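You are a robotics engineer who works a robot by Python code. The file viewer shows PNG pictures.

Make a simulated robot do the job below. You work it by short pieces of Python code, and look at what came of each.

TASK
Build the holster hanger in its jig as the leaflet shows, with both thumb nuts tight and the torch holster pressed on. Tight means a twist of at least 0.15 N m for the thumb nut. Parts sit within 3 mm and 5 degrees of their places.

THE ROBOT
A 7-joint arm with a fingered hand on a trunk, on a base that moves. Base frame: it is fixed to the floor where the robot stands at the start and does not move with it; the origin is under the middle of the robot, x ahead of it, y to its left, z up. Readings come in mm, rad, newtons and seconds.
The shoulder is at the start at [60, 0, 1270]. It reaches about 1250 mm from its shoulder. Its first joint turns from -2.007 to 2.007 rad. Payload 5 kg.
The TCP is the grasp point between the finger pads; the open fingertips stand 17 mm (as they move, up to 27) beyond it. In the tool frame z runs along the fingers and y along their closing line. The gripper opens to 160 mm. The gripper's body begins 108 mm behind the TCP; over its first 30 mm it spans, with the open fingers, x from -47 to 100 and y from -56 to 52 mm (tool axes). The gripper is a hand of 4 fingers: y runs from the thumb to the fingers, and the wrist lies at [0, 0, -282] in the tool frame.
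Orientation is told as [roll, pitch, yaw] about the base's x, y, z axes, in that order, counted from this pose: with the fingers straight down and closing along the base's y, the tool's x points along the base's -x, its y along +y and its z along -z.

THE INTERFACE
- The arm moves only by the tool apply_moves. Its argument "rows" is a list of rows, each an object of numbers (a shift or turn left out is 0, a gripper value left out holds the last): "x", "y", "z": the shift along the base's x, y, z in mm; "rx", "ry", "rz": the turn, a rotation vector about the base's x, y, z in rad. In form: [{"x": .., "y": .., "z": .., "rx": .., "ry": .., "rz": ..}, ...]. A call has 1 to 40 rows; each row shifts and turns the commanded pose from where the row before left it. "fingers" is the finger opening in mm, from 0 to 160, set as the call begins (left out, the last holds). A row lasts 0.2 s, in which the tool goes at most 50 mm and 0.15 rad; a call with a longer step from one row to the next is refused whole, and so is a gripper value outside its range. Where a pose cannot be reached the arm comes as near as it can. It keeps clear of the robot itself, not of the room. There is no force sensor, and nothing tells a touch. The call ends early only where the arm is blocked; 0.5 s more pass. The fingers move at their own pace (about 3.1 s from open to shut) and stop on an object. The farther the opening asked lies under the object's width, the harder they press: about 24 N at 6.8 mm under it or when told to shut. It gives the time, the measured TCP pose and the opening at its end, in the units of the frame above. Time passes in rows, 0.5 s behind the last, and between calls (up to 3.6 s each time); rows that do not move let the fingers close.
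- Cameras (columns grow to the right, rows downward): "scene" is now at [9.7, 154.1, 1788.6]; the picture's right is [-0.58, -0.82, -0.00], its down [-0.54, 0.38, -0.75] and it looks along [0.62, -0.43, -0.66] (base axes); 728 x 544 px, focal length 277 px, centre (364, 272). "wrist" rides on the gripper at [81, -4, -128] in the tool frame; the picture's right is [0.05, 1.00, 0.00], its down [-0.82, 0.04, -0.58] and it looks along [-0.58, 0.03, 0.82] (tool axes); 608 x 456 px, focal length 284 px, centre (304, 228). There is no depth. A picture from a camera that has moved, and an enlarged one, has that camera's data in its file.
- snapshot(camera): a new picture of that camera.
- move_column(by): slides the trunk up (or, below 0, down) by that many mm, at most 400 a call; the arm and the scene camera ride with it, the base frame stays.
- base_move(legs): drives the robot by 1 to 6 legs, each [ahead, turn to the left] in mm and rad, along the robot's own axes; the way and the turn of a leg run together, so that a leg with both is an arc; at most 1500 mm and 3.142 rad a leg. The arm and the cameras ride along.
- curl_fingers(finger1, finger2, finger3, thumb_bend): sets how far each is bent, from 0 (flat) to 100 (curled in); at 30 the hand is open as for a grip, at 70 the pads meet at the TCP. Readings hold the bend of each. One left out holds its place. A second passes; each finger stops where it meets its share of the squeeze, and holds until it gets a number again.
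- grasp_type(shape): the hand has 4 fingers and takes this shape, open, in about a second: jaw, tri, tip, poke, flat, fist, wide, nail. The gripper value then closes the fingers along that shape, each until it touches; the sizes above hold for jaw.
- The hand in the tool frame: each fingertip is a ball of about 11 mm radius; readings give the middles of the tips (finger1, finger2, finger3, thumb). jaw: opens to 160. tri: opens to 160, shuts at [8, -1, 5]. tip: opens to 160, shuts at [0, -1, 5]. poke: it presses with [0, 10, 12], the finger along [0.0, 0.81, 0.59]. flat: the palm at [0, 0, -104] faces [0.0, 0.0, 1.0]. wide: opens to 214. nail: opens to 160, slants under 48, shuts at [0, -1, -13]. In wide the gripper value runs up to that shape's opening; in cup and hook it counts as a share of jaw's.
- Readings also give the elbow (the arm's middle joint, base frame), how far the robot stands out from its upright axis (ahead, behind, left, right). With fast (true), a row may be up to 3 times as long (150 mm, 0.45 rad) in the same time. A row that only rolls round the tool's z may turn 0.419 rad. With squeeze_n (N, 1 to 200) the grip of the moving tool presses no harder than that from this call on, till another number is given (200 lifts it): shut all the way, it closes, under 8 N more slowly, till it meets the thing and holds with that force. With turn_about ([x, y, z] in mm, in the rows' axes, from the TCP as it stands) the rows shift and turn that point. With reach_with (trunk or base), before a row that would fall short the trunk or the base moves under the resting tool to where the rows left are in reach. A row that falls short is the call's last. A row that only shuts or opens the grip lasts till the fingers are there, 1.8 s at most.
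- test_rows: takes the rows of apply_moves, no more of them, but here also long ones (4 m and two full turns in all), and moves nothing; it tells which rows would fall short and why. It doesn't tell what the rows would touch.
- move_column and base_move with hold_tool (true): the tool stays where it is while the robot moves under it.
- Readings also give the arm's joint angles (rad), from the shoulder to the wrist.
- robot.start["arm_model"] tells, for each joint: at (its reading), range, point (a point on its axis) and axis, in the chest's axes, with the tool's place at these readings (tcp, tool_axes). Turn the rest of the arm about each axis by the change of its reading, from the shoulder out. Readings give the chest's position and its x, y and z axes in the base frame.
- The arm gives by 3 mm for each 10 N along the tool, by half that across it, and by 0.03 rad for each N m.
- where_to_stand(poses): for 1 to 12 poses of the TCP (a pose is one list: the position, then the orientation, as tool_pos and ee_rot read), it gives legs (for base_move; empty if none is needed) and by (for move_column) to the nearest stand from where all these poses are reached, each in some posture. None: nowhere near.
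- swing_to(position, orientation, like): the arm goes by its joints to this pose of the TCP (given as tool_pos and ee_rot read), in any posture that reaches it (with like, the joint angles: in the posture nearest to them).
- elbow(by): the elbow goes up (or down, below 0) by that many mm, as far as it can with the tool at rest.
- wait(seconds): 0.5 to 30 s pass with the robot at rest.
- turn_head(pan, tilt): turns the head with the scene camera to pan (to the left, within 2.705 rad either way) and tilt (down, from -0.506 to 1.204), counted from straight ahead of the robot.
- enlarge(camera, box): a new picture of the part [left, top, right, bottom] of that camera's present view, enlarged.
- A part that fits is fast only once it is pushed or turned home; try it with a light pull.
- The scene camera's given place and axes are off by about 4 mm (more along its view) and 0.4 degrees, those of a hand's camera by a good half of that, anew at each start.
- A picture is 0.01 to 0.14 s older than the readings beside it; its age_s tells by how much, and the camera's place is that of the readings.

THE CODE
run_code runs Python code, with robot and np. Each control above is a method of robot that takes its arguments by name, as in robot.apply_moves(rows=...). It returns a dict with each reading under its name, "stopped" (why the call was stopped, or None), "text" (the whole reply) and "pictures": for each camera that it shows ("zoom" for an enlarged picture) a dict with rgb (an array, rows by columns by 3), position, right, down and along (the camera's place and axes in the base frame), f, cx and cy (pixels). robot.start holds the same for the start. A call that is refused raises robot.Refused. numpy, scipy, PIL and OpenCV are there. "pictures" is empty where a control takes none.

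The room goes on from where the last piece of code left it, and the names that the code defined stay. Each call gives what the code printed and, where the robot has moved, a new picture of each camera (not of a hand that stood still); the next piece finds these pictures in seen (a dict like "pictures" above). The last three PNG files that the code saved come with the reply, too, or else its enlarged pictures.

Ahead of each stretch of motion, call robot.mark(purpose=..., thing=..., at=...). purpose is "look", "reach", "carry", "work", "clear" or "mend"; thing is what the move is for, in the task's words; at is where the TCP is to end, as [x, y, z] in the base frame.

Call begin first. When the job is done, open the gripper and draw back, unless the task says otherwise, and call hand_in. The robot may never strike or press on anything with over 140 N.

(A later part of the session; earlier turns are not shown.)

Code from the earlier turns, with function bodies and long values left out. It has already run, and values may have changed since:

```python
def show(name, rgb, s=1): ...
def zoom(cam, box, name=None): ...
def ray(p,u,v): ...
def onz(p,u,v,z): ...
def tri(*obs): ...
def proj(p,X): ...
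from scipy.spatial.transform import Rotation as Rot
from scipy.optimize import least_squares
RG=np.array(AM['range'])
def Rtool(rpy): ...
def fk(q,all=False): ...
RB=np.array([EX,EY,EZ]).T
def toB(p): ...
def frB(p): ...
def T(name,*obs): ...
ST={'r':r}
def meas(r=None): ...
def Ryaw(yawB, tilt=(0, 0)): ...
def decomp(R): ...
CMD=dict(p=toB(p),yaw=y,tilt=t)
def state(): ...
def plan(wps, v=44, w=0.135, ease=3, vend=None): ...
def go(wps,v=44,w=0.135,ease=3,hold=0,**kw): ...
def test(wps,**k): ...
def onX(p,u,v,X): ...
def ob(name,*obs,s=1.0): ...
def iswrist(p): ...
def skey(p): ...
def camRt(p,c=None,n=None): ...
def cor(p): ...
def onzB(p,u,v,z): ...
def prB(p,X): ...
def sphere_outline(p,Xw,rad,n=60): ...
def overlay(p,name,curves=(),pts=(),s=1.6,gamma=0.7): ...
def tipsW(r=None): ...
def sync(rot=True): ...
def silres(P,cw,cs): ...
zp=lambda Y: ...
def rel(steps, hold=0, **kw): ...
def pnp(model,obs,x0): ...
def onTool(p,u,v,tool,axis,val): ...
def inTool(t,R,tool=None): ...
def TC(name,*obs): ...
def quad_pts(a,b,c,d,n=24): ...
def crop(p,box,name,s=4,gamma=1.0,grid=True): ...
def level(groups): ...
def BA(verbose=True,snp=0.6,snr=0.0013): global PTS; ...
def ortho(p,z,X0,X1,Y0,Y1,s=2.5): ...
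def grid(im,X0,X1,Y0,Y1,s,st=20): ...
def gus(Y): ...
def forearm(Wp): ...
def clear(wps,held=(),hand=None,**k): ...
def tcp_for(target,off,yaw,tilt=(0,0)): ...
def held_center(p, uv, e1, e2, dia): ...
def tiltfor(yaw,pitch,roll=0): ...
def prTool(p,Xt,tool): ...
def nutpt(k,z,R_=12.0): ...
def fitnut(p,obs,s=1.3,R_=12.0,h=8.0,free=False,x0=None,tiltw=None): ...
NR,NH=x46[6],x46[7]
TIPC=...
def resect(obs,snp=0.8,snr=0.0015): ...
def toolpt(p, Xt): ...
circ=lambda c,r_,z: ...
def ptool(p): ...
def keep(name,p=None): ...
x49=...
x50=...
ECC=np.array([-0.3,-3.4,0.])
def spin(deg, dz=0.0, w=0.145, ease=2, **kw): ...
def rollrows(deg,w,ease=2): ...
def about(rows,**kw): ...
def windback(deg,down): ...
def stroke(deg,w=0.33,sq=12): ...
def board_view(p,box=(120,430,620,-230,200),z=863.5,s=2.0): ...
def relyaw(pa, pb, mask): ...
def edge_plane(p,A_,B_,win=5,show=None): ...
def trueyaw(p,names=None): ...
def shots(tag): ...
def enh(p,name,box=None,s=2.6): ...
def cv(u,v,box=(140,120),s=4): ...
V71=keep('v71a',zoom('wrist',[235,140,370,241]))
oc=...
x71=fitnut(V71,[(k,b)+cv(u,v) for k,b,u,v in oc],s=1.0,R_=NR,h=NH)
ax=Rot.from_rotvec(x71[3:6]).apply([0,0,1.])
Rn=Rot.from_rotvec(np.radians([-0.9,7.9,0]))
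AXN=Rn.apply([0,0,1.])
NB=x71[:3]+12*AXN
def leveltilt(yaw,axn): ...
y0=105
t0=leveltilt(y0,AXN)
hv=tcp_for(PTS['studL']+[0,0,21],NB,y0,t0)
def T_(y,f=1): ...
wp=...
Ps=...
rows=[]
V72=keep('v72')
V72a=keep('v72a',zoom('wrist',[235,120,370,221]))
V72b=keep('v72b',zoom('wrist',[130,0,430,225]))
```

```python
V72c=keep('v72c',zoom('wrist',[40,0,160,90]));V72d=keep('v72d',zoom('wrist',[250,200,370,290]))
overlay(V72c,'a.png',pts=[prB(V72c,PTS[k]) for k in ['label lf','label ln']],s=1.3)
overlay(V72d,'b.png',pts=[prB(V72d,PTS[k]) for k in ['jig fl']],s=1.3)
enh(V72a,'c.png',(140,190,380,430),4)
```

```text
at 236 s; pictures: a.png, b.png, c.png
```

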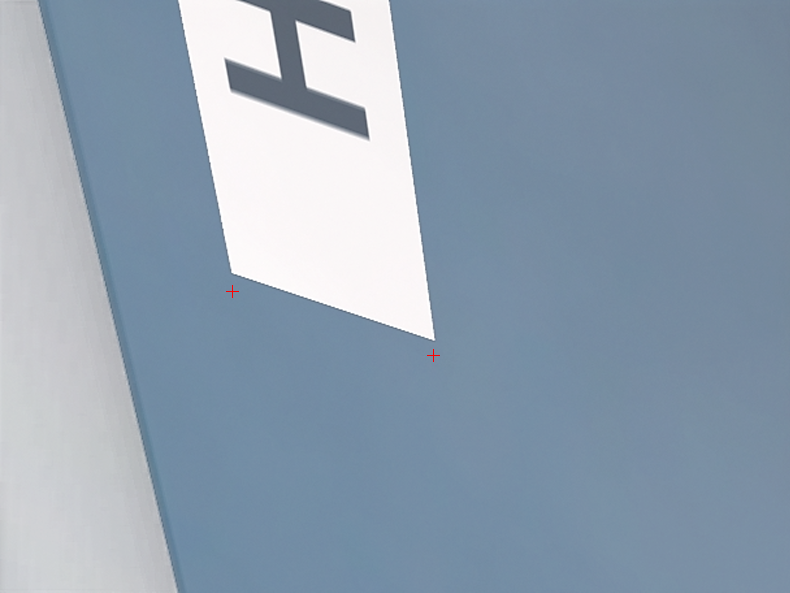

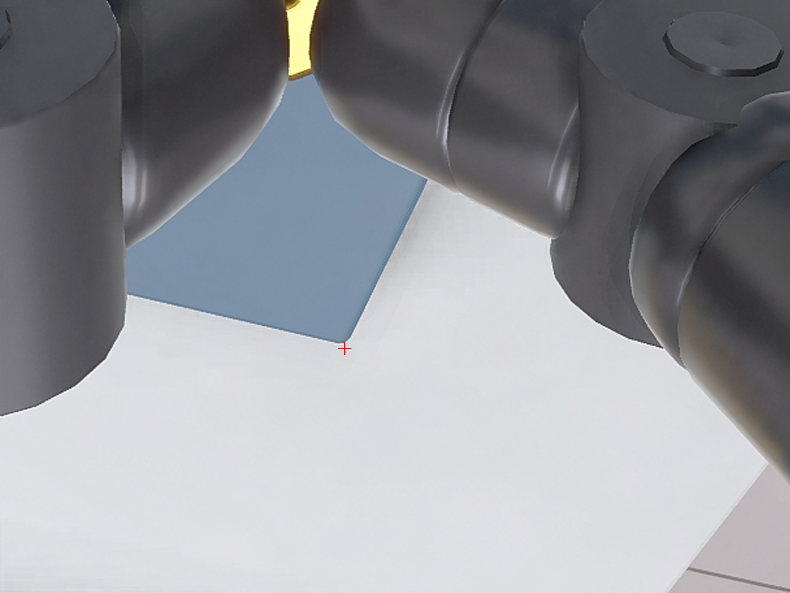

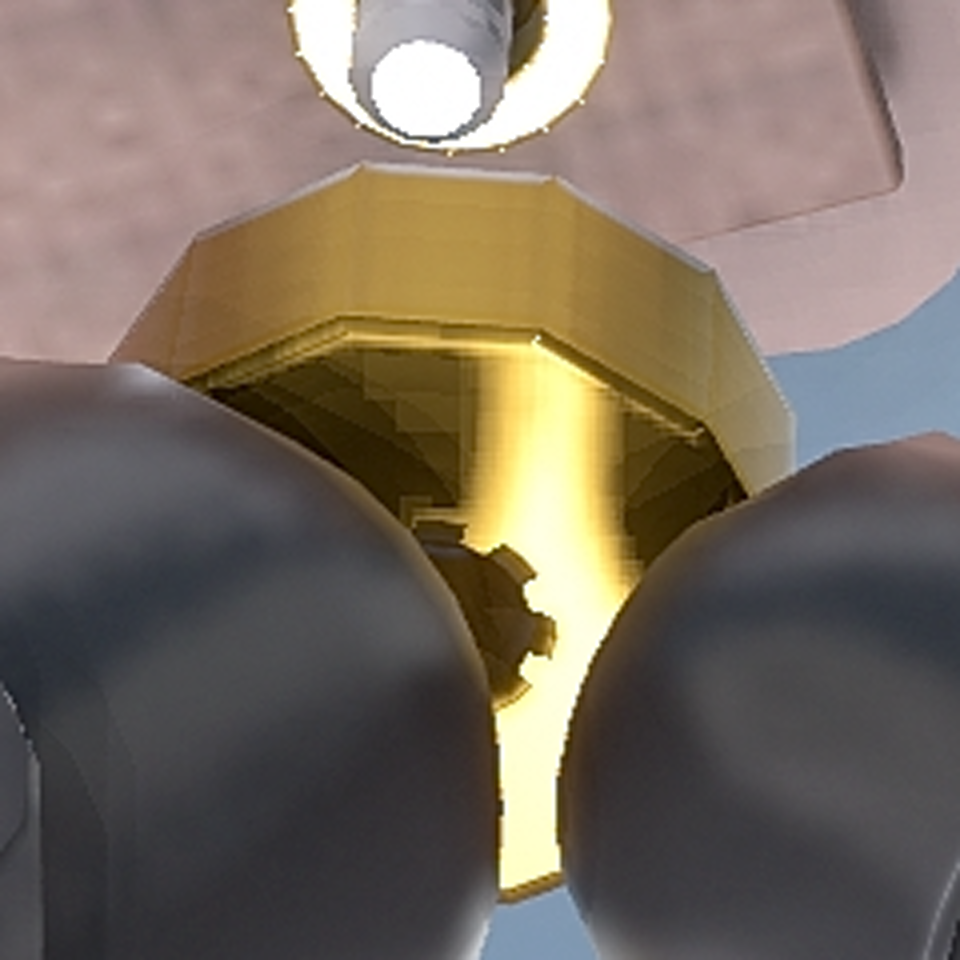

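```python
resect([('studL',V72a,140+427/4,190+87/4),('tipL',V72b,501/1.8,326/1.8),('snapNear',V72b,803/1.8,74/1.8),('slotL i',V72b,783/1.8,286/1.8),('label lf',V72c,231/1.3,273/1.3),('label ln',V72c,435/1.3,340/1.3),('jig fl',V72d,347/1.3,344/1.3)])
nb=toolpt(V72a,NB);ntp=toolpt(V72a,x71[:3]);print('nut bottom',nb,'top',ntp,'tcp',toolpt(V72a,[0,0,0]))
st_=onzB(V72a,140+427/4,190+87/4,PTS['studL'][2]);print('stud seen',st_,PTS['studL'])
print('offset',st_-nb)
print('nut 2 for comparison: in-hand',x49, x50)
```

```text
resect [-0.02  1.34  0.22] [ 0.05 -0.01 -0.03] res [-0.36 -0.35 -2.82  0.69  1.84 -0.72  1.47  0.38  0.81  1.39 -0.93 -0.04
 -1.77 -2.11]
nut bottom [492.37  56.01 907.52] top [492.39  55.98 919.52] tcp [487.73  52.21 936.08]
stud seen [494.25  56.62 886.83] [494.33  56.57 886.83]
offset [  1.87   0.6  -20.69]
nut 2 for comparison: in-hand [-0.21 -3.54 16.75 -0.01 -0.01  0.07] [-0.19 -3.26 16.84 -0.01  0.01  0.1 ]
at 236 s; pictures: none, as the robot has not moved
```

```python
robot.mark(purpose='carry',thing='second thumb nut onto the left stud',at=list(frB(CMD['p']+[1.87,0.6,-23])))
r=rel([(0.8,0.25,-4),(0.8,0.25,-6),(0.27,0.1,-5),(0,0,-3),(0,0,-2),(0,0,-1.5),(0,0,-1.3)])
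V73=keep('v73');V73a=keep('v73a',zoom('wrist',[235,140,370,241]));V73b=keep('v73b',zoom('wrist',[130,0,430,225]));V73c=keep('v73c',zoom('wrist',[10,0,130,90]))
enh(V73a,'a.png',(140,120,380,350),4)
overlay(V73b,'b.png',pts=[prB(V73b,PTS[k]) for k in ['tipL','slotL i','snapNear']],s=1.8)
overlay(V73c,'c.png',pts=[prB(V73c,PTS[k]) for k in ['label lf','label ln']],s=1.3)
```

```text
meas [491.09  53.72 915.5 ] yaw 105.19 tilt [8.17 1.39] | cmd [491.5   53.47 913.59] 105.00 [7.86 1.18] | grip 5.9 stop None t 237.2
 q [-0.33, 0.714, 0.34, 2.222, -0.447, 0.202, -2.442] tips [[29.6, 93.8, 5.0], [0.0, 10.1, 5.5], [-30.5, 94.3, 4.5], [-0.2, -15.4, 2.3]] bend [27.0, 70.0, 27.0, 68.0] chest z 1269.6
at 237 s; pictures: scene, wrist, a.png, b.png, c.png
```

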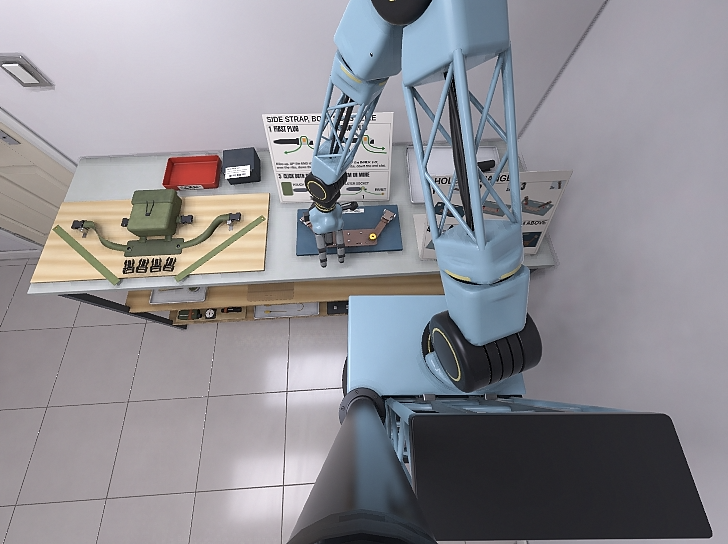

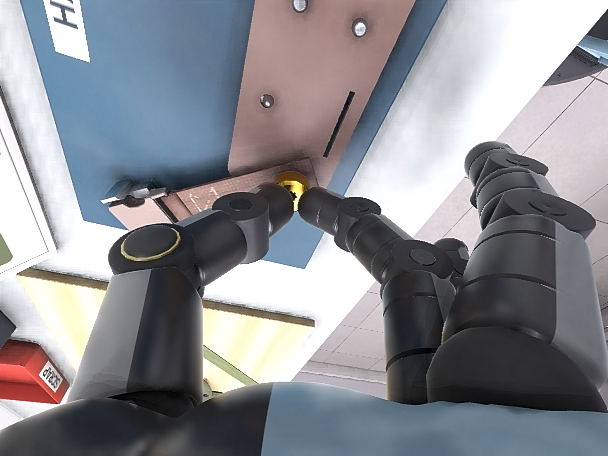

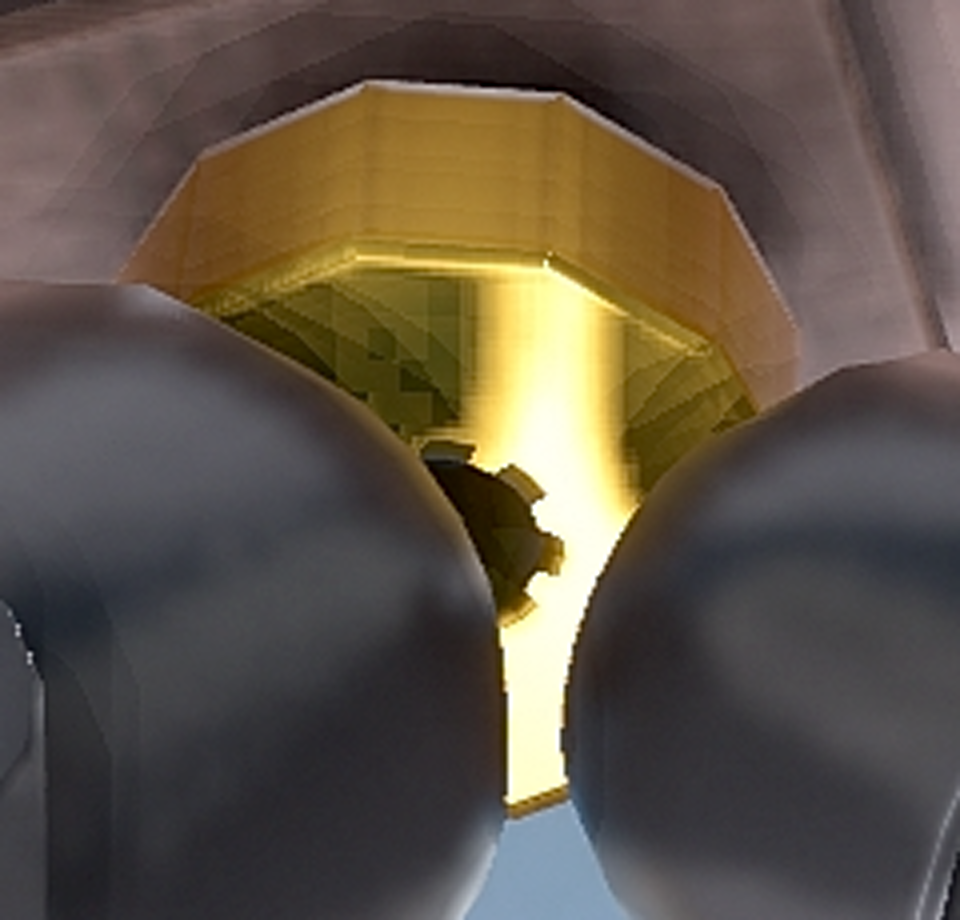

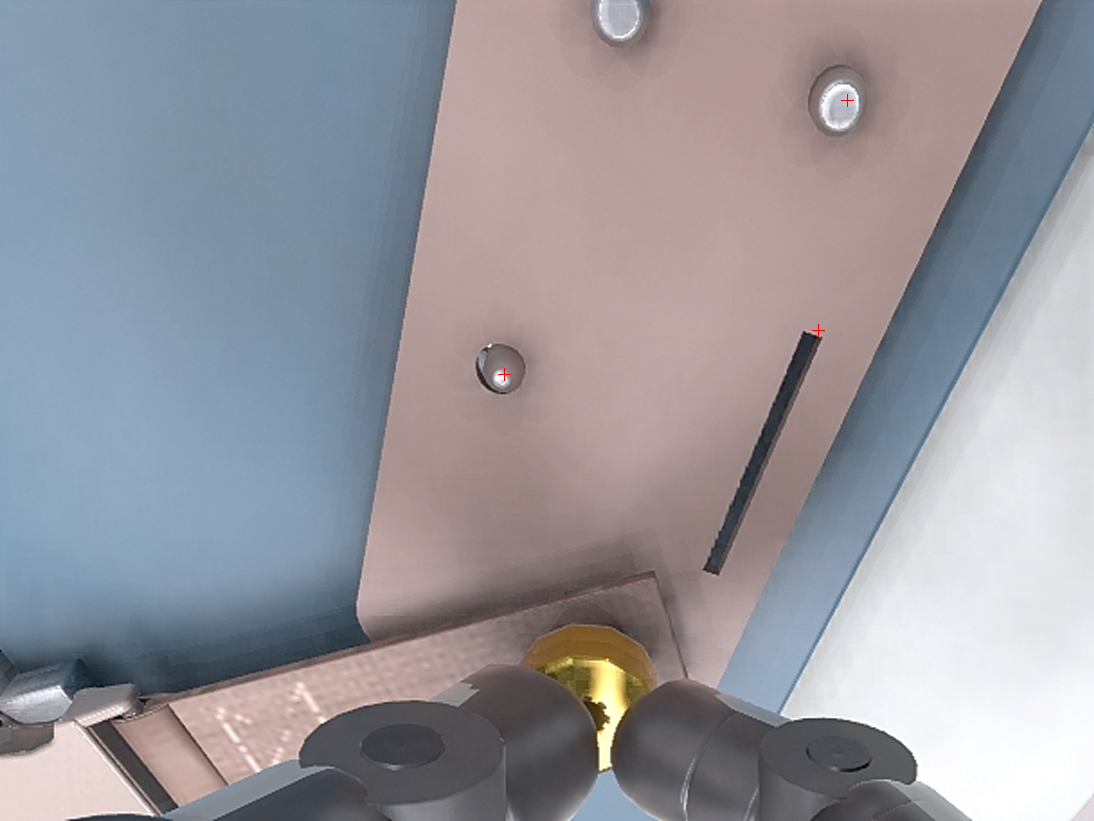

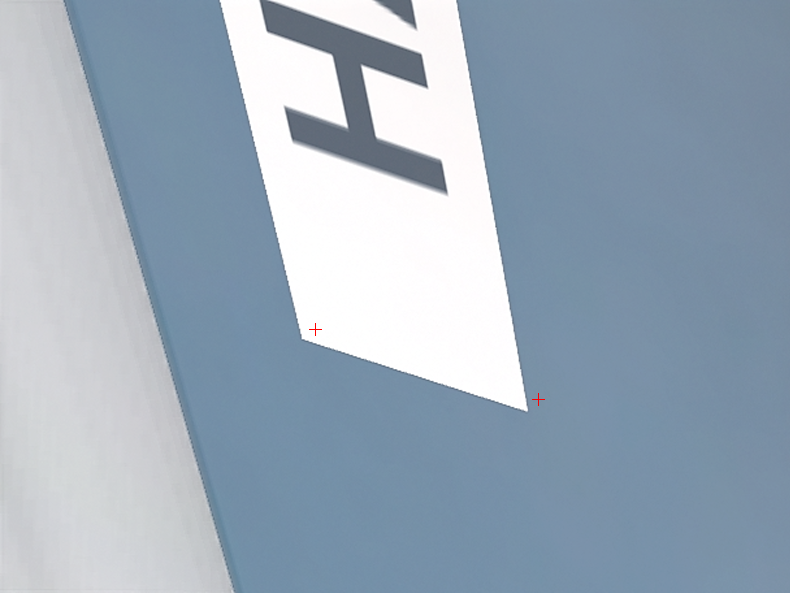

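```python
resect([('tipL',V73b,501/1.8,378/1.8),('snapNear',V73b,839/1.8,105/1.8),('snapFar',V73b,620/1.8,17/1.8),('slotL i',V73b,812/1.8,335/1.8),('label lf',V73c,302/1.3,339/1.3),('label ln',V73c,528/1.3,411/1.3),('jig fl',V73,304.5,268.5)])
NB2=NB+[0,0.2,0]
nb=toolpt(V73a,NB2);print('nut bottom',nb,'tcp',toolpt(V73a,[0,0,0]),'offset',PTS['studL']-nb)
```

```text
resect [ 0.66 -0.6   0.09] [0.05 0.02 0.09] res [-3.38  1.38  0.65  0.91  0.67 -3.72  0.18  0.06  1.21  1.01 -0.38 -0.62
 -1.07 -0.86]
nut bottom [494.5   56.08 886.95] tcp [490.05  52.29 915.51] offset [-0.17  0.49 -0.12]
at 237 s; pictures: none, as the robot has not moved
```

```python
robot.mark(purpose='work',thing='screw the left thumb nut on',at=list(frB(CMD['p'])))
ECC0=ECC.copy();ECC=NB2.copy()
r=spin(-180,dz=-0.4,w=0.14)
V74=keep('v74');V74a=keep('v74a',zoom('wrist',[235,140,370,241]))
enh(V74a,'a.png',(140,120,380,350),4)
print('nut bottom',toolpt(V74a,NB2))
```

```text
meas [500.85  59.93 914.8 ] yaw -74.80 tilt [-8.   -0.93] | cmd [500.52  60.77 913.19] -75.00 [-7.86 -1.18] | grip 5.9 stop None t 242.5
 q [-1.333, 0.873, -0.696, 2.101, 0.838, 0.553, -0.281] tips [[29.6, 93.8, 5.0], [0.0, 8.9, 4.5], [-30.5, 94.3, 4.5], [-0.2, -15.4, 2.3]] bend [27.0, 71.0, 27.0, 68.0] chest z 1270.2
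nut bottom [495.46  57.24 885.59]
at 243 s; pictures: scene, wrist, a.png
```

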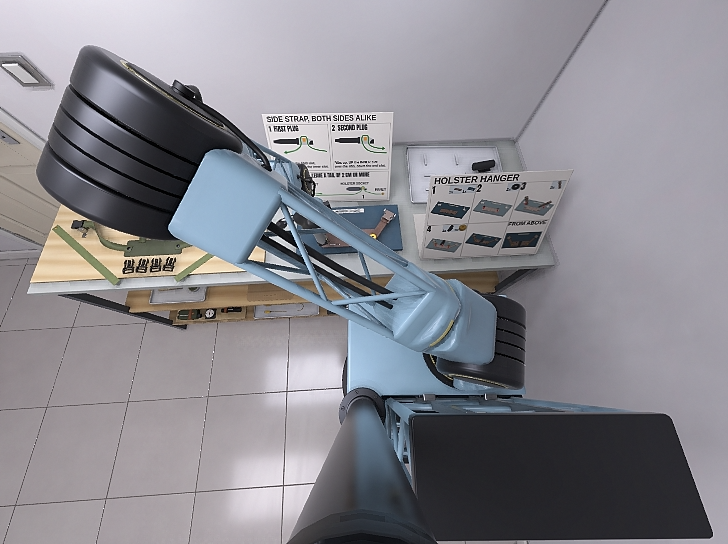

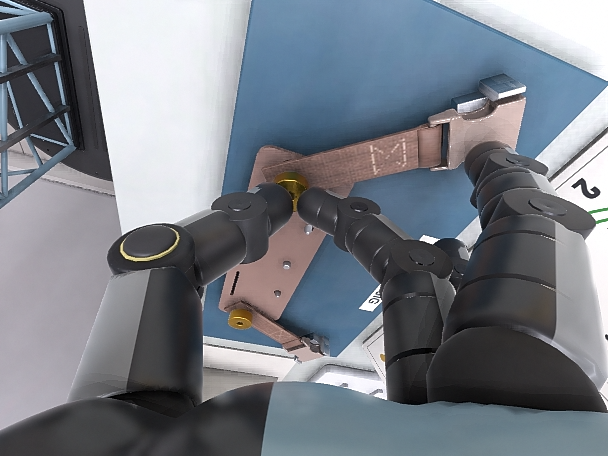

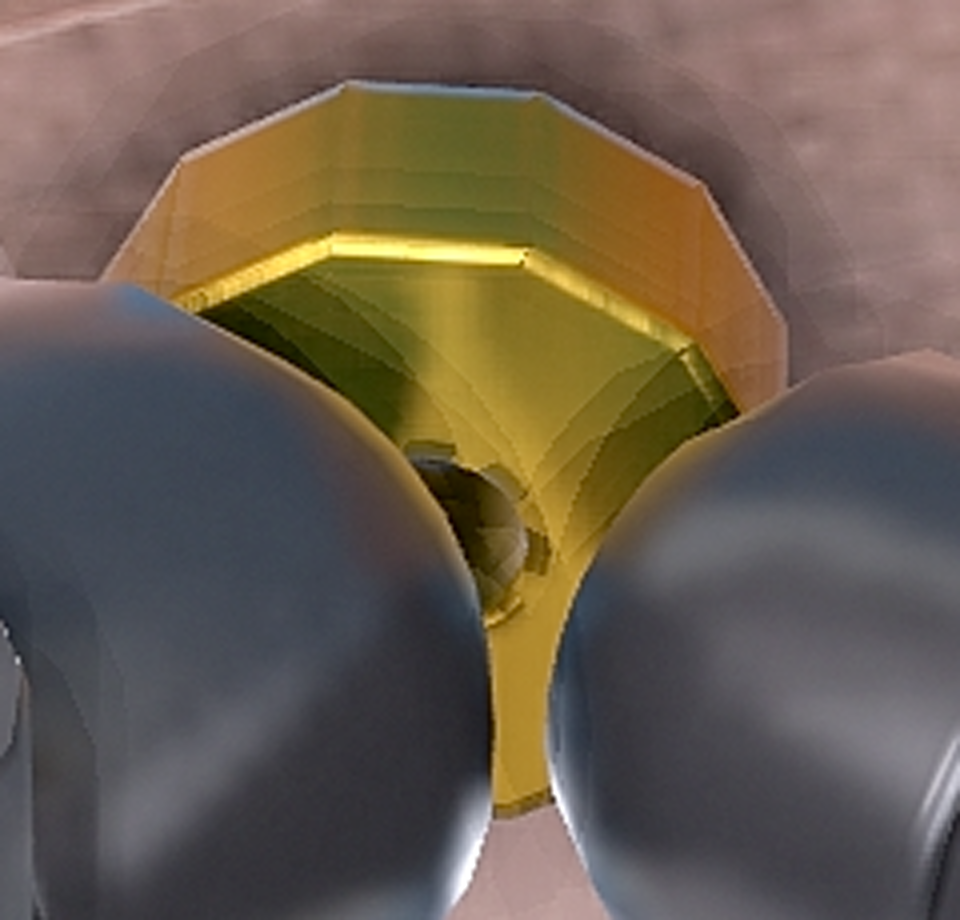

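```python
r=spin(-180,dz=-0.6,w=0.145)
V75=keep('v75');V75a=keep('v75a',zoom('wrist',[235,140,370,241]));V75b=keep('v75b',zoom('wrist',[130,0,430,225]));V75c=keep('v75c',zoom('wrist',[10,0,130,90]))
enh(V75a,'a.png',(140,120,380,350),4)
overlay(V75b,'b.png',s=1.8)
overlay(V75c,'c.png',s=1.3)
```

```text
meas [491.01  53.53 914.6 ] yaw -255.15 tilt [7.9  1.27] | cmd [491.5   53.47 912.59] -255.00 [7.86 1.18] | grip 5.5 stop None t 247.6
 q [-1.433, 1.021, -0.972, 2.222, 1.525, 0.899, 2.196] tips [[29.6, 93.8, 5.0], [-0.3, 10.3, 5.5], [-30.5, 94.3, 4.5], [-0.2, -15.4, 2.3]] bend [27.0, 70.0, 27.0, 68.0] chest z 1269.8
at 248 s; pictures: scene, wrist, a.png, b.png, c.png
```

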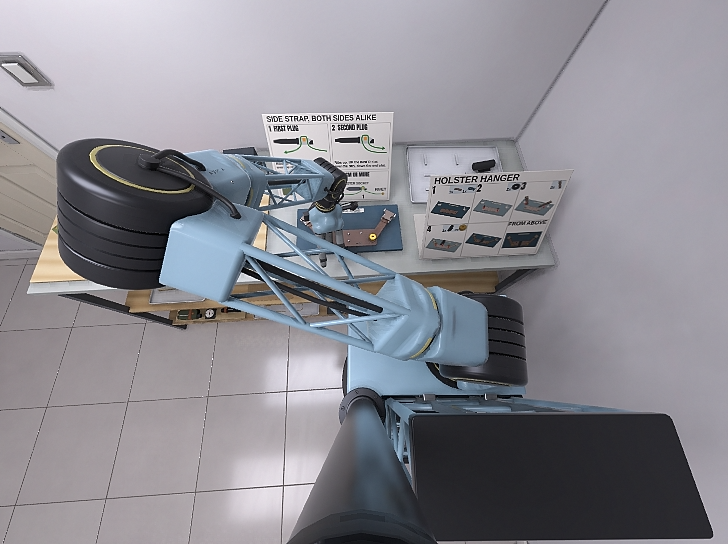

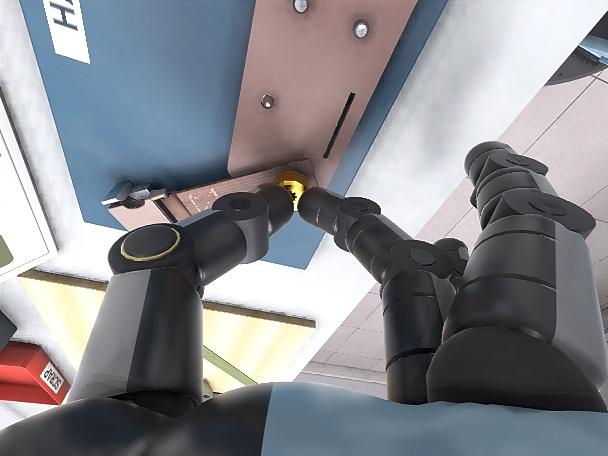

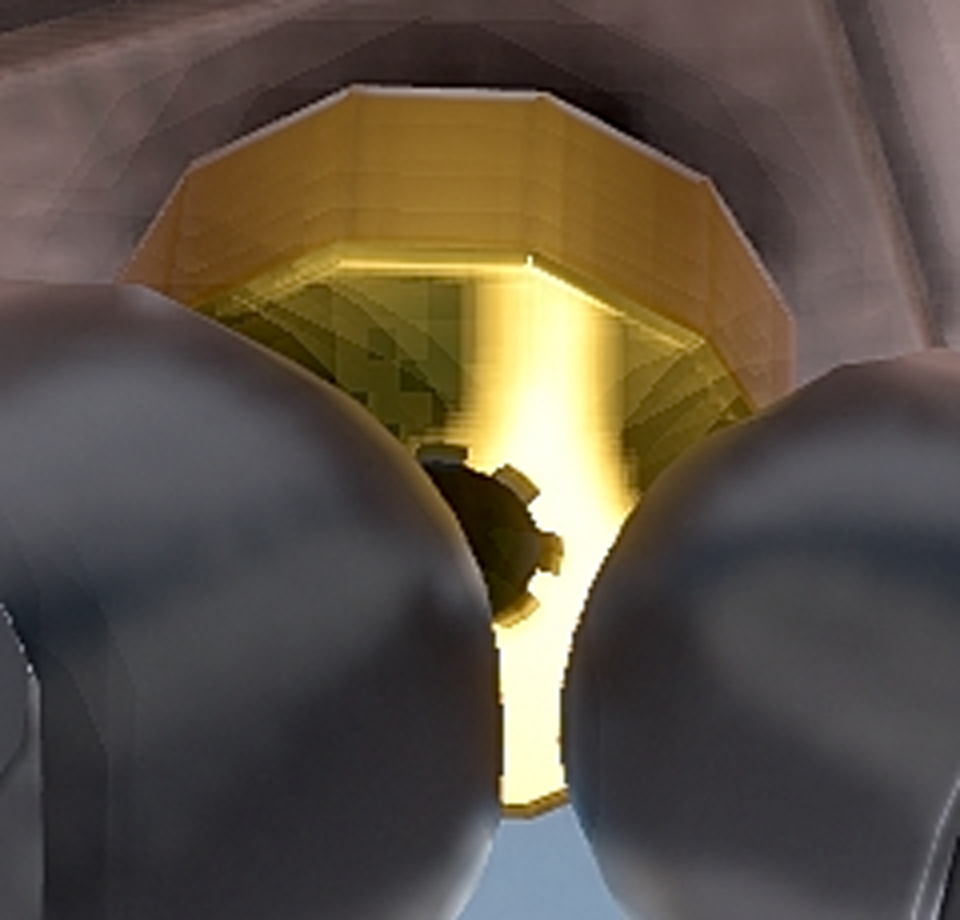

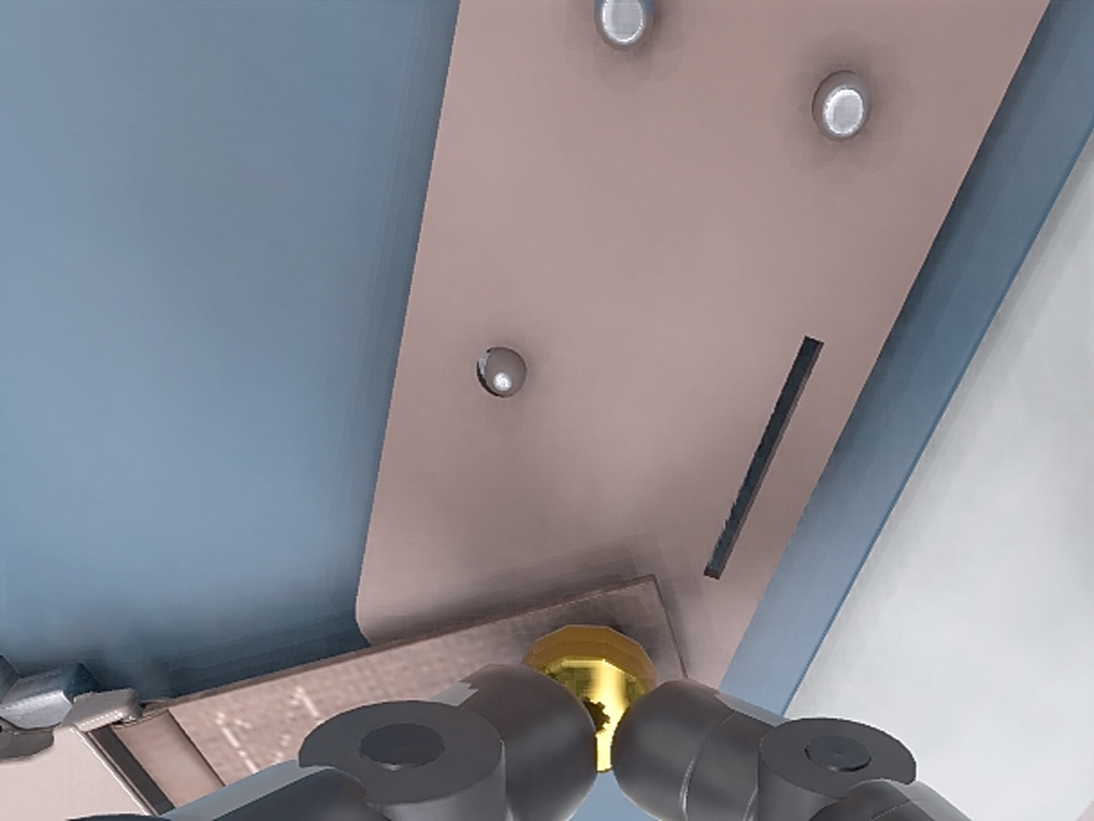

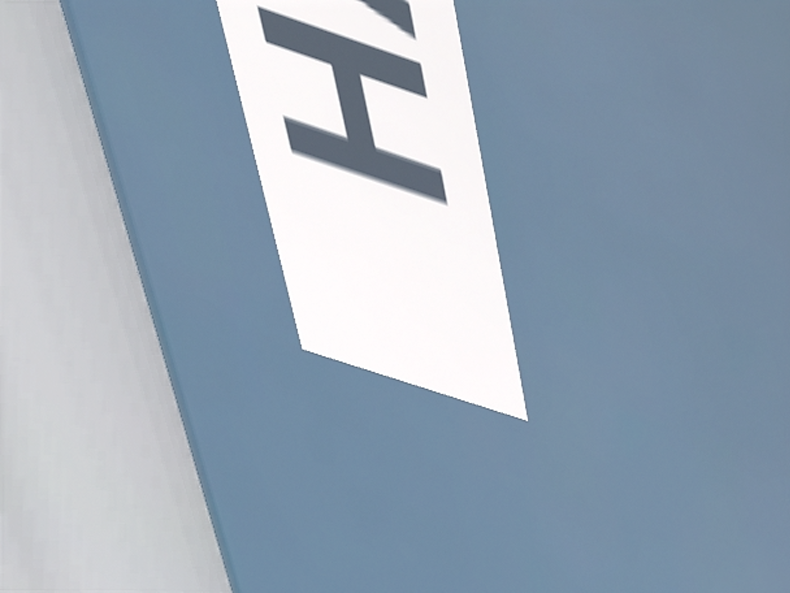

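```python
resect([('tipL',V75b,502/1.8,382/1.8),('snapNear',V75b,843/1.8,111/1.8),('snapFar',V75b,624/1.8,21/1.8),('slotL i',V75b,815/1.8,340/1.8),('label lf',V75c,302/1.3,349/1.3),('label ln',V75c,528/1.3,421/1.3),('jig fl',V75,305,269.5)])
oc=[(0,0,533,246),(1,0,708,335),(-1,0,335,243),(-1,1,354,86),(0,1,547,92),(1,1,707,180),(-2,1,189,166),(2,1,793,320),(5,0,526,819)]
x75=fitnut(V75a,[(k,b)+cv(u,v) for k,b,u,v in oc],s=1.0,R_=NR,h=NH)
print('nut top',toolpt(V75a,x71[:3]),toolpt(V75a,x75[:3]),'before',toolpt(V73a,x71[:3]),'tcp',toolpt(V75a,[0,0,0]))
print(ST['r']['elbow'] if 'elbow' in ST['r'] else ST['r'].keys())
```

```text
resect [ 0.07  0.44 -1.12] [-0.06  0.23 -0.13] res [-1.56  2.68  0.36 -0.41  0.07 -2.52  0.42 -0.33  1.02  1.64 -0.06 -0.15
 -1.06  0.18]
centre [-0.11 -5.11 16.77] rot deg [-0.53  7.23 -1.04] [] rms 0.45
nut top [495.35  55.93 897.99] [495.21  55.94 898.04] before [494.71  56.08 898.96] tcp [490.71  52.19 914.57]
[108.0, 235.6, 1509.9]
at 248 s; pictures: none, as the robot has not moved
```

```python
Rc=Ryaw(CMD['yaw'],CMD['tilt'])
axis_c=CMD['p']+RB.T@Rc@np.array([-0.1,-5.15,16.8]);print('nut top in cmd coords',axis_c)
ECC=ECC0.copy();piv=np.array([-0.3,-3.4,16.8])
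e0=Rc@piv;sh=Rc@(np.array([-0.1,-5.15,16.8])-piv)
yE=110.;zE=913.4
ya=CMD['yaw'];t_=CMD['tilt'].copy()
Rs=[Rc,Ryaw(ya+4,t_*0.6),Ryaw(ya+10,t_*0.25),Ryaw(ya+18,(0,0))]
rows=[dict(z=1.0),dict(x=float(sh[0]),y=float(sh[1]),z=2.0)]
for a_,b_ in zip(Rs[:-1],Rs[1:]):
    rv=Rot.from_matrix(b_@a_.T).as_rotvec();rows.append(dict(rx=float(rv[0]),ry=float(rv[1]),rz=float(rv[2])));print(np.linalg.norm(rv))
rows+=rollrows(yE-(ya+18),0.40)
pz=(CMD['p']+RB.T@e0)[2]+3.0   # pivot height after the lift
rows+=[dict(z=float(zE-16.8-pz))]
print(rows[-1],len(rows))
pEnd=tcp_for([axis_c[0],axis_c[1],zE-16.8],piv,yE);print(pEnd)
print(robot.test_rows(rows=[{k:v for k,v in q.items()} for q in rows]+rollrows(-360,0.6))['text'])
```

```text
nut top in cmd coords [496.11  57.19 896.05]
0.0891846018034309
0.1154260158993928
0.1438651394170085
{'z': -2.449522057916738} 23
[493.02  55.74 913.4 ]
every row is in reach
fingertips at the last pose, as now bent (base frame): [[381.0, 166.0, 909.0], [419.0, 247.0, 908.0], [338.0, 208.0, 910.0], [437.0, 264.0, 911.0]]
at 248 s; pictures: scene, wrist
```

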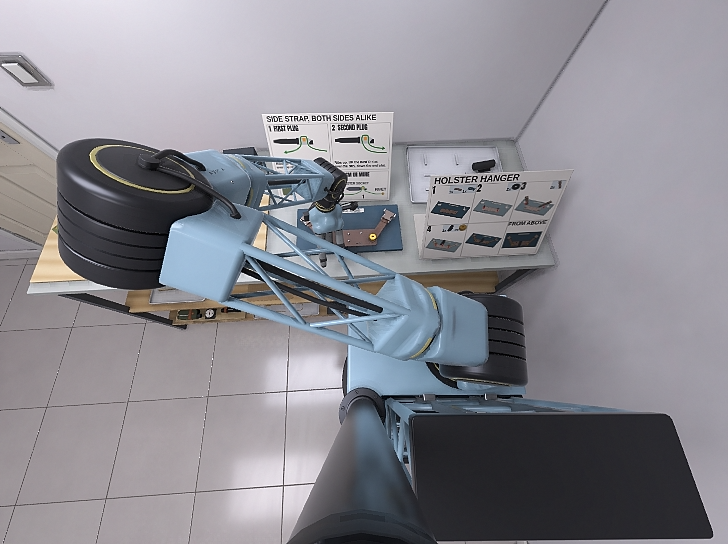

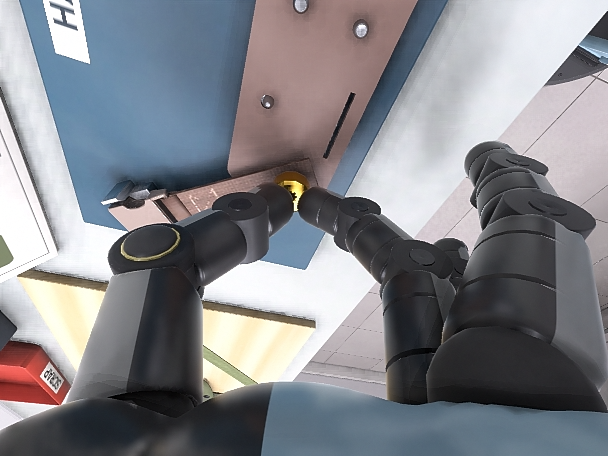

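```python
yE=105.
corr=np.array([-0.4,0.3,0]);sh2=sh+frB(corr)
rows=[dict(z=1.0),dict(x=float(sh2[0]),y=float(sh2[1]),z=2.0)]
for a_,b_ in zip(Rs[:-1],Rs[1:]):
    rv=Rot.from_matrix(b_@a_.T).as_rotvec();rows.append(dict(rx=float(rv[0]),ry=float(rv[1]),rz=float(rv[2])))
rows+=rollrows(yE-(ya+18),0.40)+[dict(z=float(zE-16.8-pz))]
pEnd=tcp_for([axis_c[0]+corr[0],axis_c[1]+corr[1],zE-16.8],piv,yE)
robot.mark(purpose='work',thing='screw the left thumb nut on',at=list(frB(pEnd)))
r=robot.apply_moves(rows=rows,turn_about=[float(x) for x in e0],fingers=21);ST['r']=r
CMD.update(p=pEnd.copy(),yaw=yE,tilt=np.zeros(2));state()
V76=keep('v76');V76a=keep('v76a',zoom('wrist',[235,140,370,241]))
enh(V76a,'a.png',(140,120,380,350),4)
```

```text
meas [492.34  56.45 914.7 ] yaw 105.42 tilt [-0.01 -0.18] | cmd [492.5   56.32 913.4 ] 105.00 [0. 0.] | grip 22.1 stop None t 252.7
 q [-0.677, 0.689, 0.028, 2.175, -0.072, 0.278, -2.7] tips [[29.6, 125.0, -14.8], [0.5, 21.0, 6.1], [-30.4, 124.9, -14.7], [0.3, -22.5, 3.9]] bend [1.0, 65.0, 2.0, 65.0] chest z 1270.6
at 253 s; pictures: scene, wrist, a.png
```

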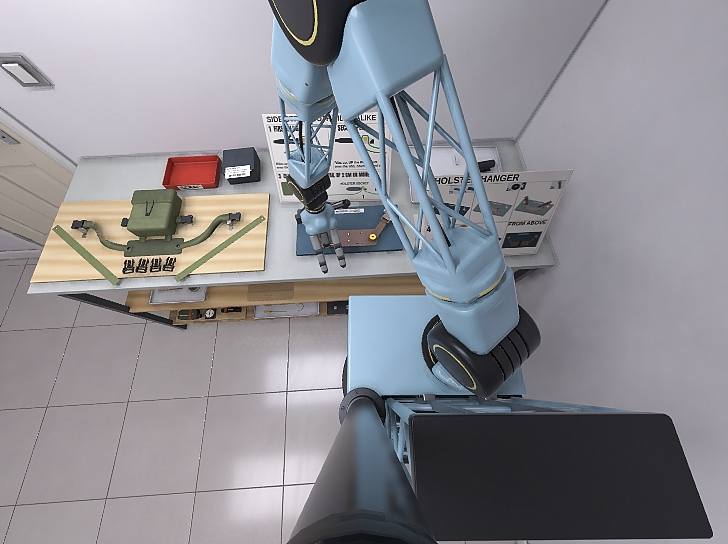

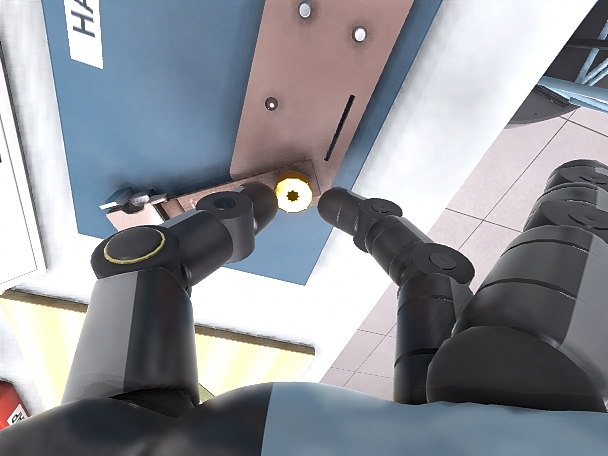

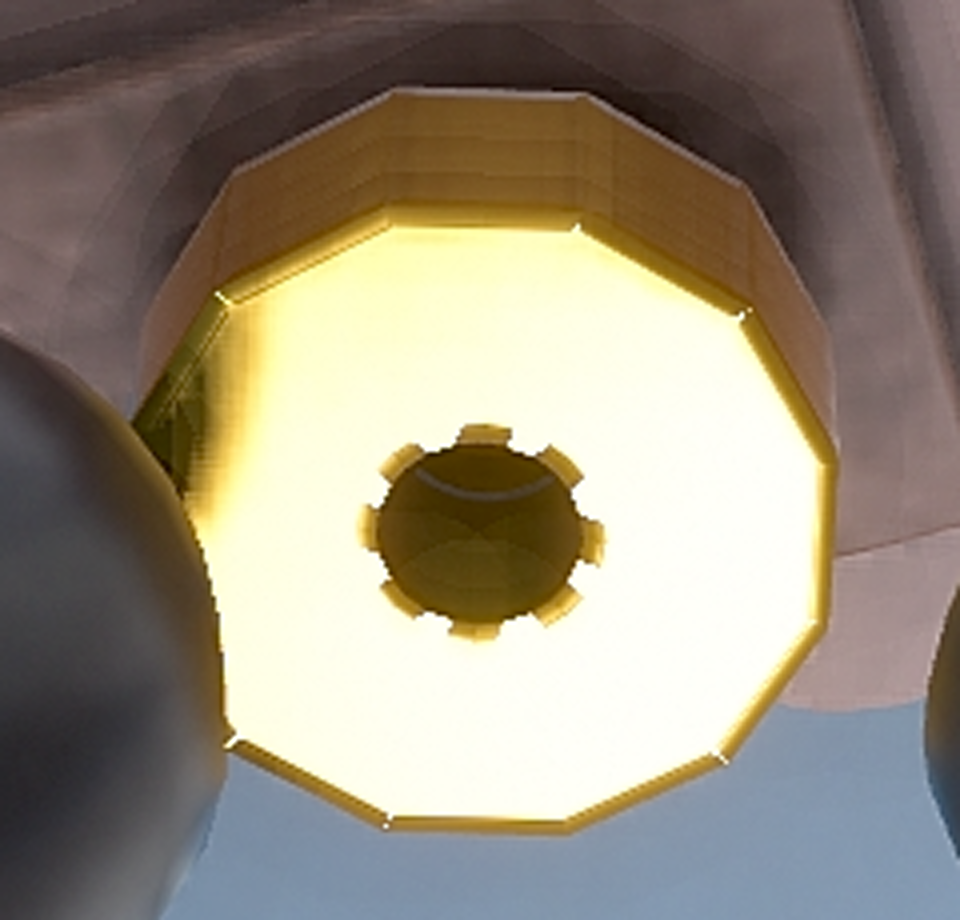

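```python
oc=[(0,0,583,208),(1,0,754,300),(2,0,836,458),(3,0,828,630),(4,0,729,769),(5,0,570,836),(6,0,383,832),(-1,0,388,203),(-2,0,216,287),(-1,1,394,89),(0,1,587,93),(1,1,748,184),(-2,1,231,170),(None,0,481,533)]
x76=fitnut(V76a,[(k,b)+cv(u,v) for k,b,u,v in oc],s=1.0,R_=NR,h=NH)
r=stroke(-360)
V77a=keep('v77a',zoom('wrist',[235,140,370,241]))
r=windback(360,1.0)
V78a=keep('v78a',zoom('wrist',[235,140,370,241]))
enh(V77a,'a.png',(140,120,380,350),4);enh(V78a,'b.png',(140,120,380,350),4)
```

```text
centre [ 0.45 -3.72 16.63] rot deg [ 0.26 -1.27 -0.73] [] rms 0.55
meas [493.81  56.54 913.7 ] yaw -255.26 tilt [-0.03 -0.13] | cmd [492.5   56.32 913.4 ] -255.00 [0. 0.] | grip 1.0 stop None t 258.9
 q [-1.517, 1.054, -1.004, 2.176, 1.382, 0.841, 2.391] tips [[30.6, 95.2, 4.7], [-0.5, 11.9, 7.3], [-29.5, 95.4, 5.1], [-0.2, -13.3, 4.8]] bend [26.0, 70.0, 26.0, 70.0] chest z 1270.8
meas [491.65  56.87 912.5 ] yaw 105.37 tilt [0.06 0.2 ] | cmd [492.5   56.32 912.4 ] 105.00 [0. 0.] | grip 20.9 stop None t 263.7
 q [-0.648, 0.693, 0.061, 2.173, -0.131, 0.283, -2.646] tips [[30.0, 125.2, -15.7], [0.3, 21.1, 5.3], [-29.8, 125.5, -15.3], [0.0, -23.2, 3.9]] bend [1.0, 65.0, 1.0, 65.0] chest z 1270.3
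at 264 s; pictures: scene, wrist, a.png, b.png
```

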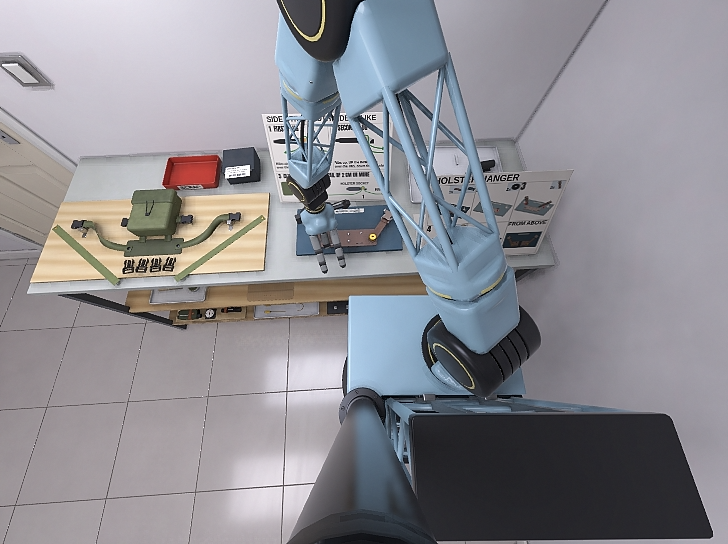

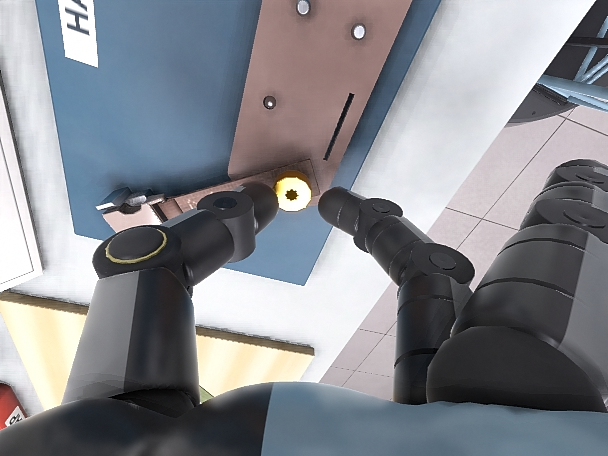

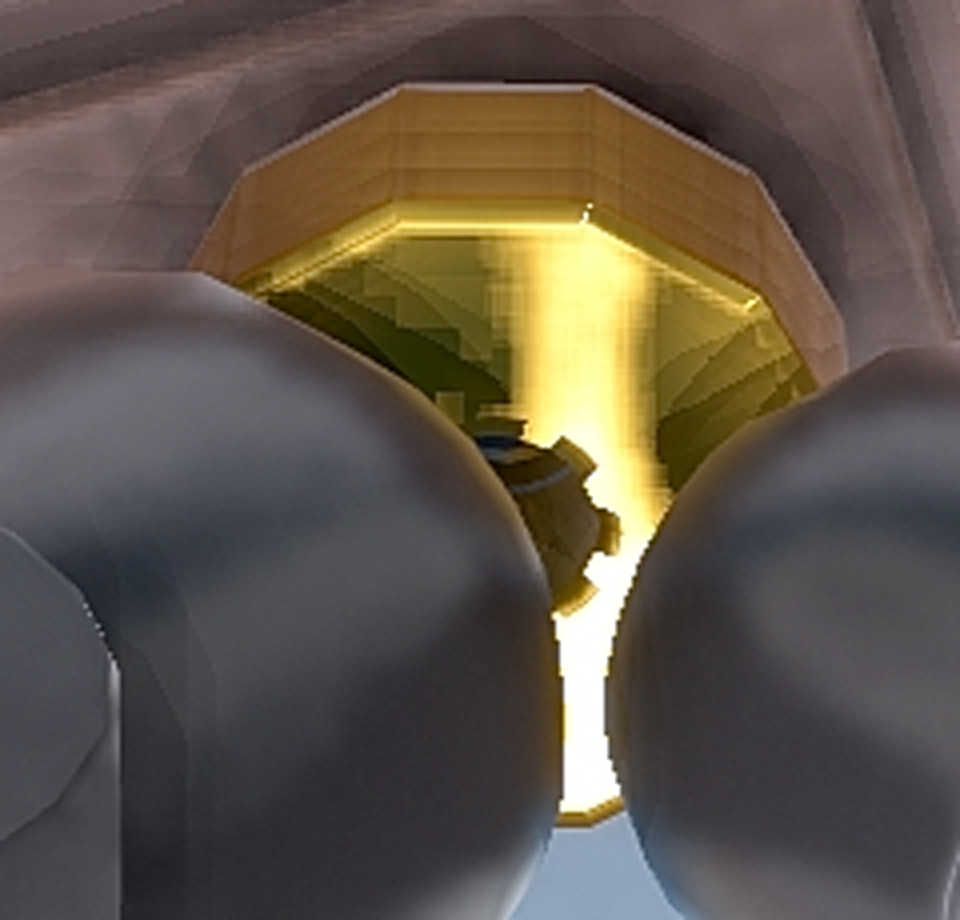

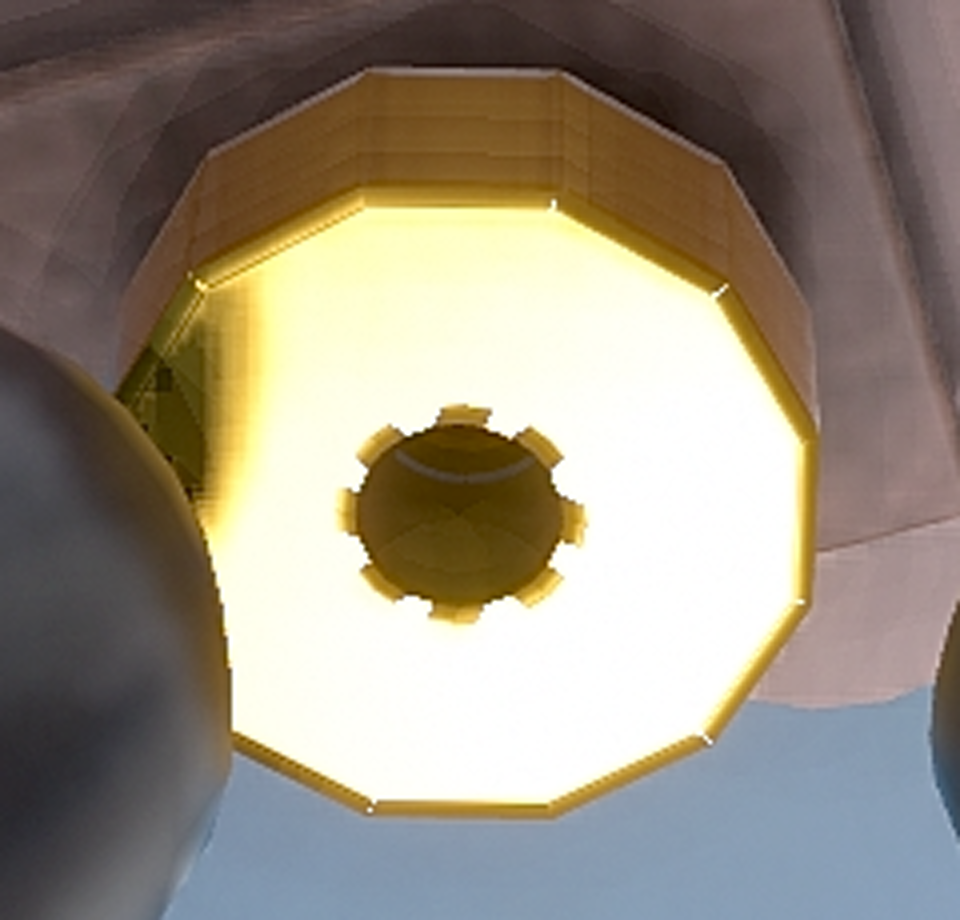

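```python
r=about([dict(z=-0.6)]+rollrows(-360,0.33),fingers=0,squeeze_n=12) if False else None
r=about([dict(x=0.),dict(z=-0.6)]+rollrows(-360,0.33),fingers=0,squeeze_n=12)
V79a=keep('v79a',zoom('wrist',[235,140,370,241]))
r=windback(360,1.1)
r=stroke(-360)
V80a=keep('v80a',zoom('wrist',[235,140,370,241]))
r=windback(360,1.1)
V81=keep('v81');V81a=keep('v81a',zoom('wrist',[235,140,370,241]));V81b=keep('v81b',zoom('wrist',[130,0,430,225]))
enh(V80a,'a.png',(140,120,380,350),4);enh(V81a,'b.png',(140,120,380,350),4);overlay(V81b,'c.png',s=1.8)
```

```text
meas [492.24  56.71 912.7 ] yaw -254.92 tilt [0.24 0.  ] | cmd [492.5   56.32 911.8 ] -255.00 [0. 0.] | grip 0.4 stop None t 269.5
 q [-1.499, 1.038, -0.983, 2.175, 1.374, 0.826, 2.384] tips [[29.5, 94.8, 5.1], [0.0, 13.1, 6.8], [-30.8, 95.5, 3.7], [0.0, -11.3, 3.3]] bend [27.0, 69.0, 27.0, 70.0] chest z 1270.8
meas [491.54  57.58 911.8 ] yaw 105.42 tilt [-0.13  0.02] | cmd [492.5   56.32 910.7 ] 105.00 [0. 0.] | grip 21.5 stop None t 274.2
 q [-0.651, 0.696, 0.061, 2.175, -0.147, 0.276, -2.63] tips [[30.4, 124.8, -14.6], [-0.2, 21.1, 7.9], [-30.4, 123.5, -15.2], [0.0, -23.3, 4.4]] bend [1.0, 64.0, 2.0, 64.0] chest z 1270.8
meas [492.45  54.53 913.1 ] yaw -255.26 tilt [-0.17 -0.04] | cmd [492.5   56.32 910.7 ] -255.00 [0. 0.] | grip 0.0 stop None t 279.6
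 q [-1.508, 1.049, -0.995, 2.175, 1.374, 0.831, 2.395] tips [[29.3, 98.1, 4.0], [-0.6, 9.0, 6.7], [-29.4, 94.1, 5.3], [-0.4, -13.0, 4.2]] bend [24.0, 70.0, 27.0, 69.0] chest z 1269.7
meas [492.21  56.4  910.3 ] yaw 105.37 tilt [ 0.02 -0.06] | cmd [492.5   56.32 909.6 ] 105.00 [0. 0.] | grip 21.3 stop None t 284.1
 q [-0.658, 0.7, 0.049, 2.173, -0.119, 0.271, -2.66] tips [[30.3, 125.2, -15.2], [-0.1, 21.2, 6.6], [-30.4, 125.5, -14.9], [-0.2, -23.1, 4.2]] bend [1.0, 65.0, 2.0, 65.0] chest z 1270.7
at 284 s; pictures: scene, wrist, a.png, b.png, c.png
```

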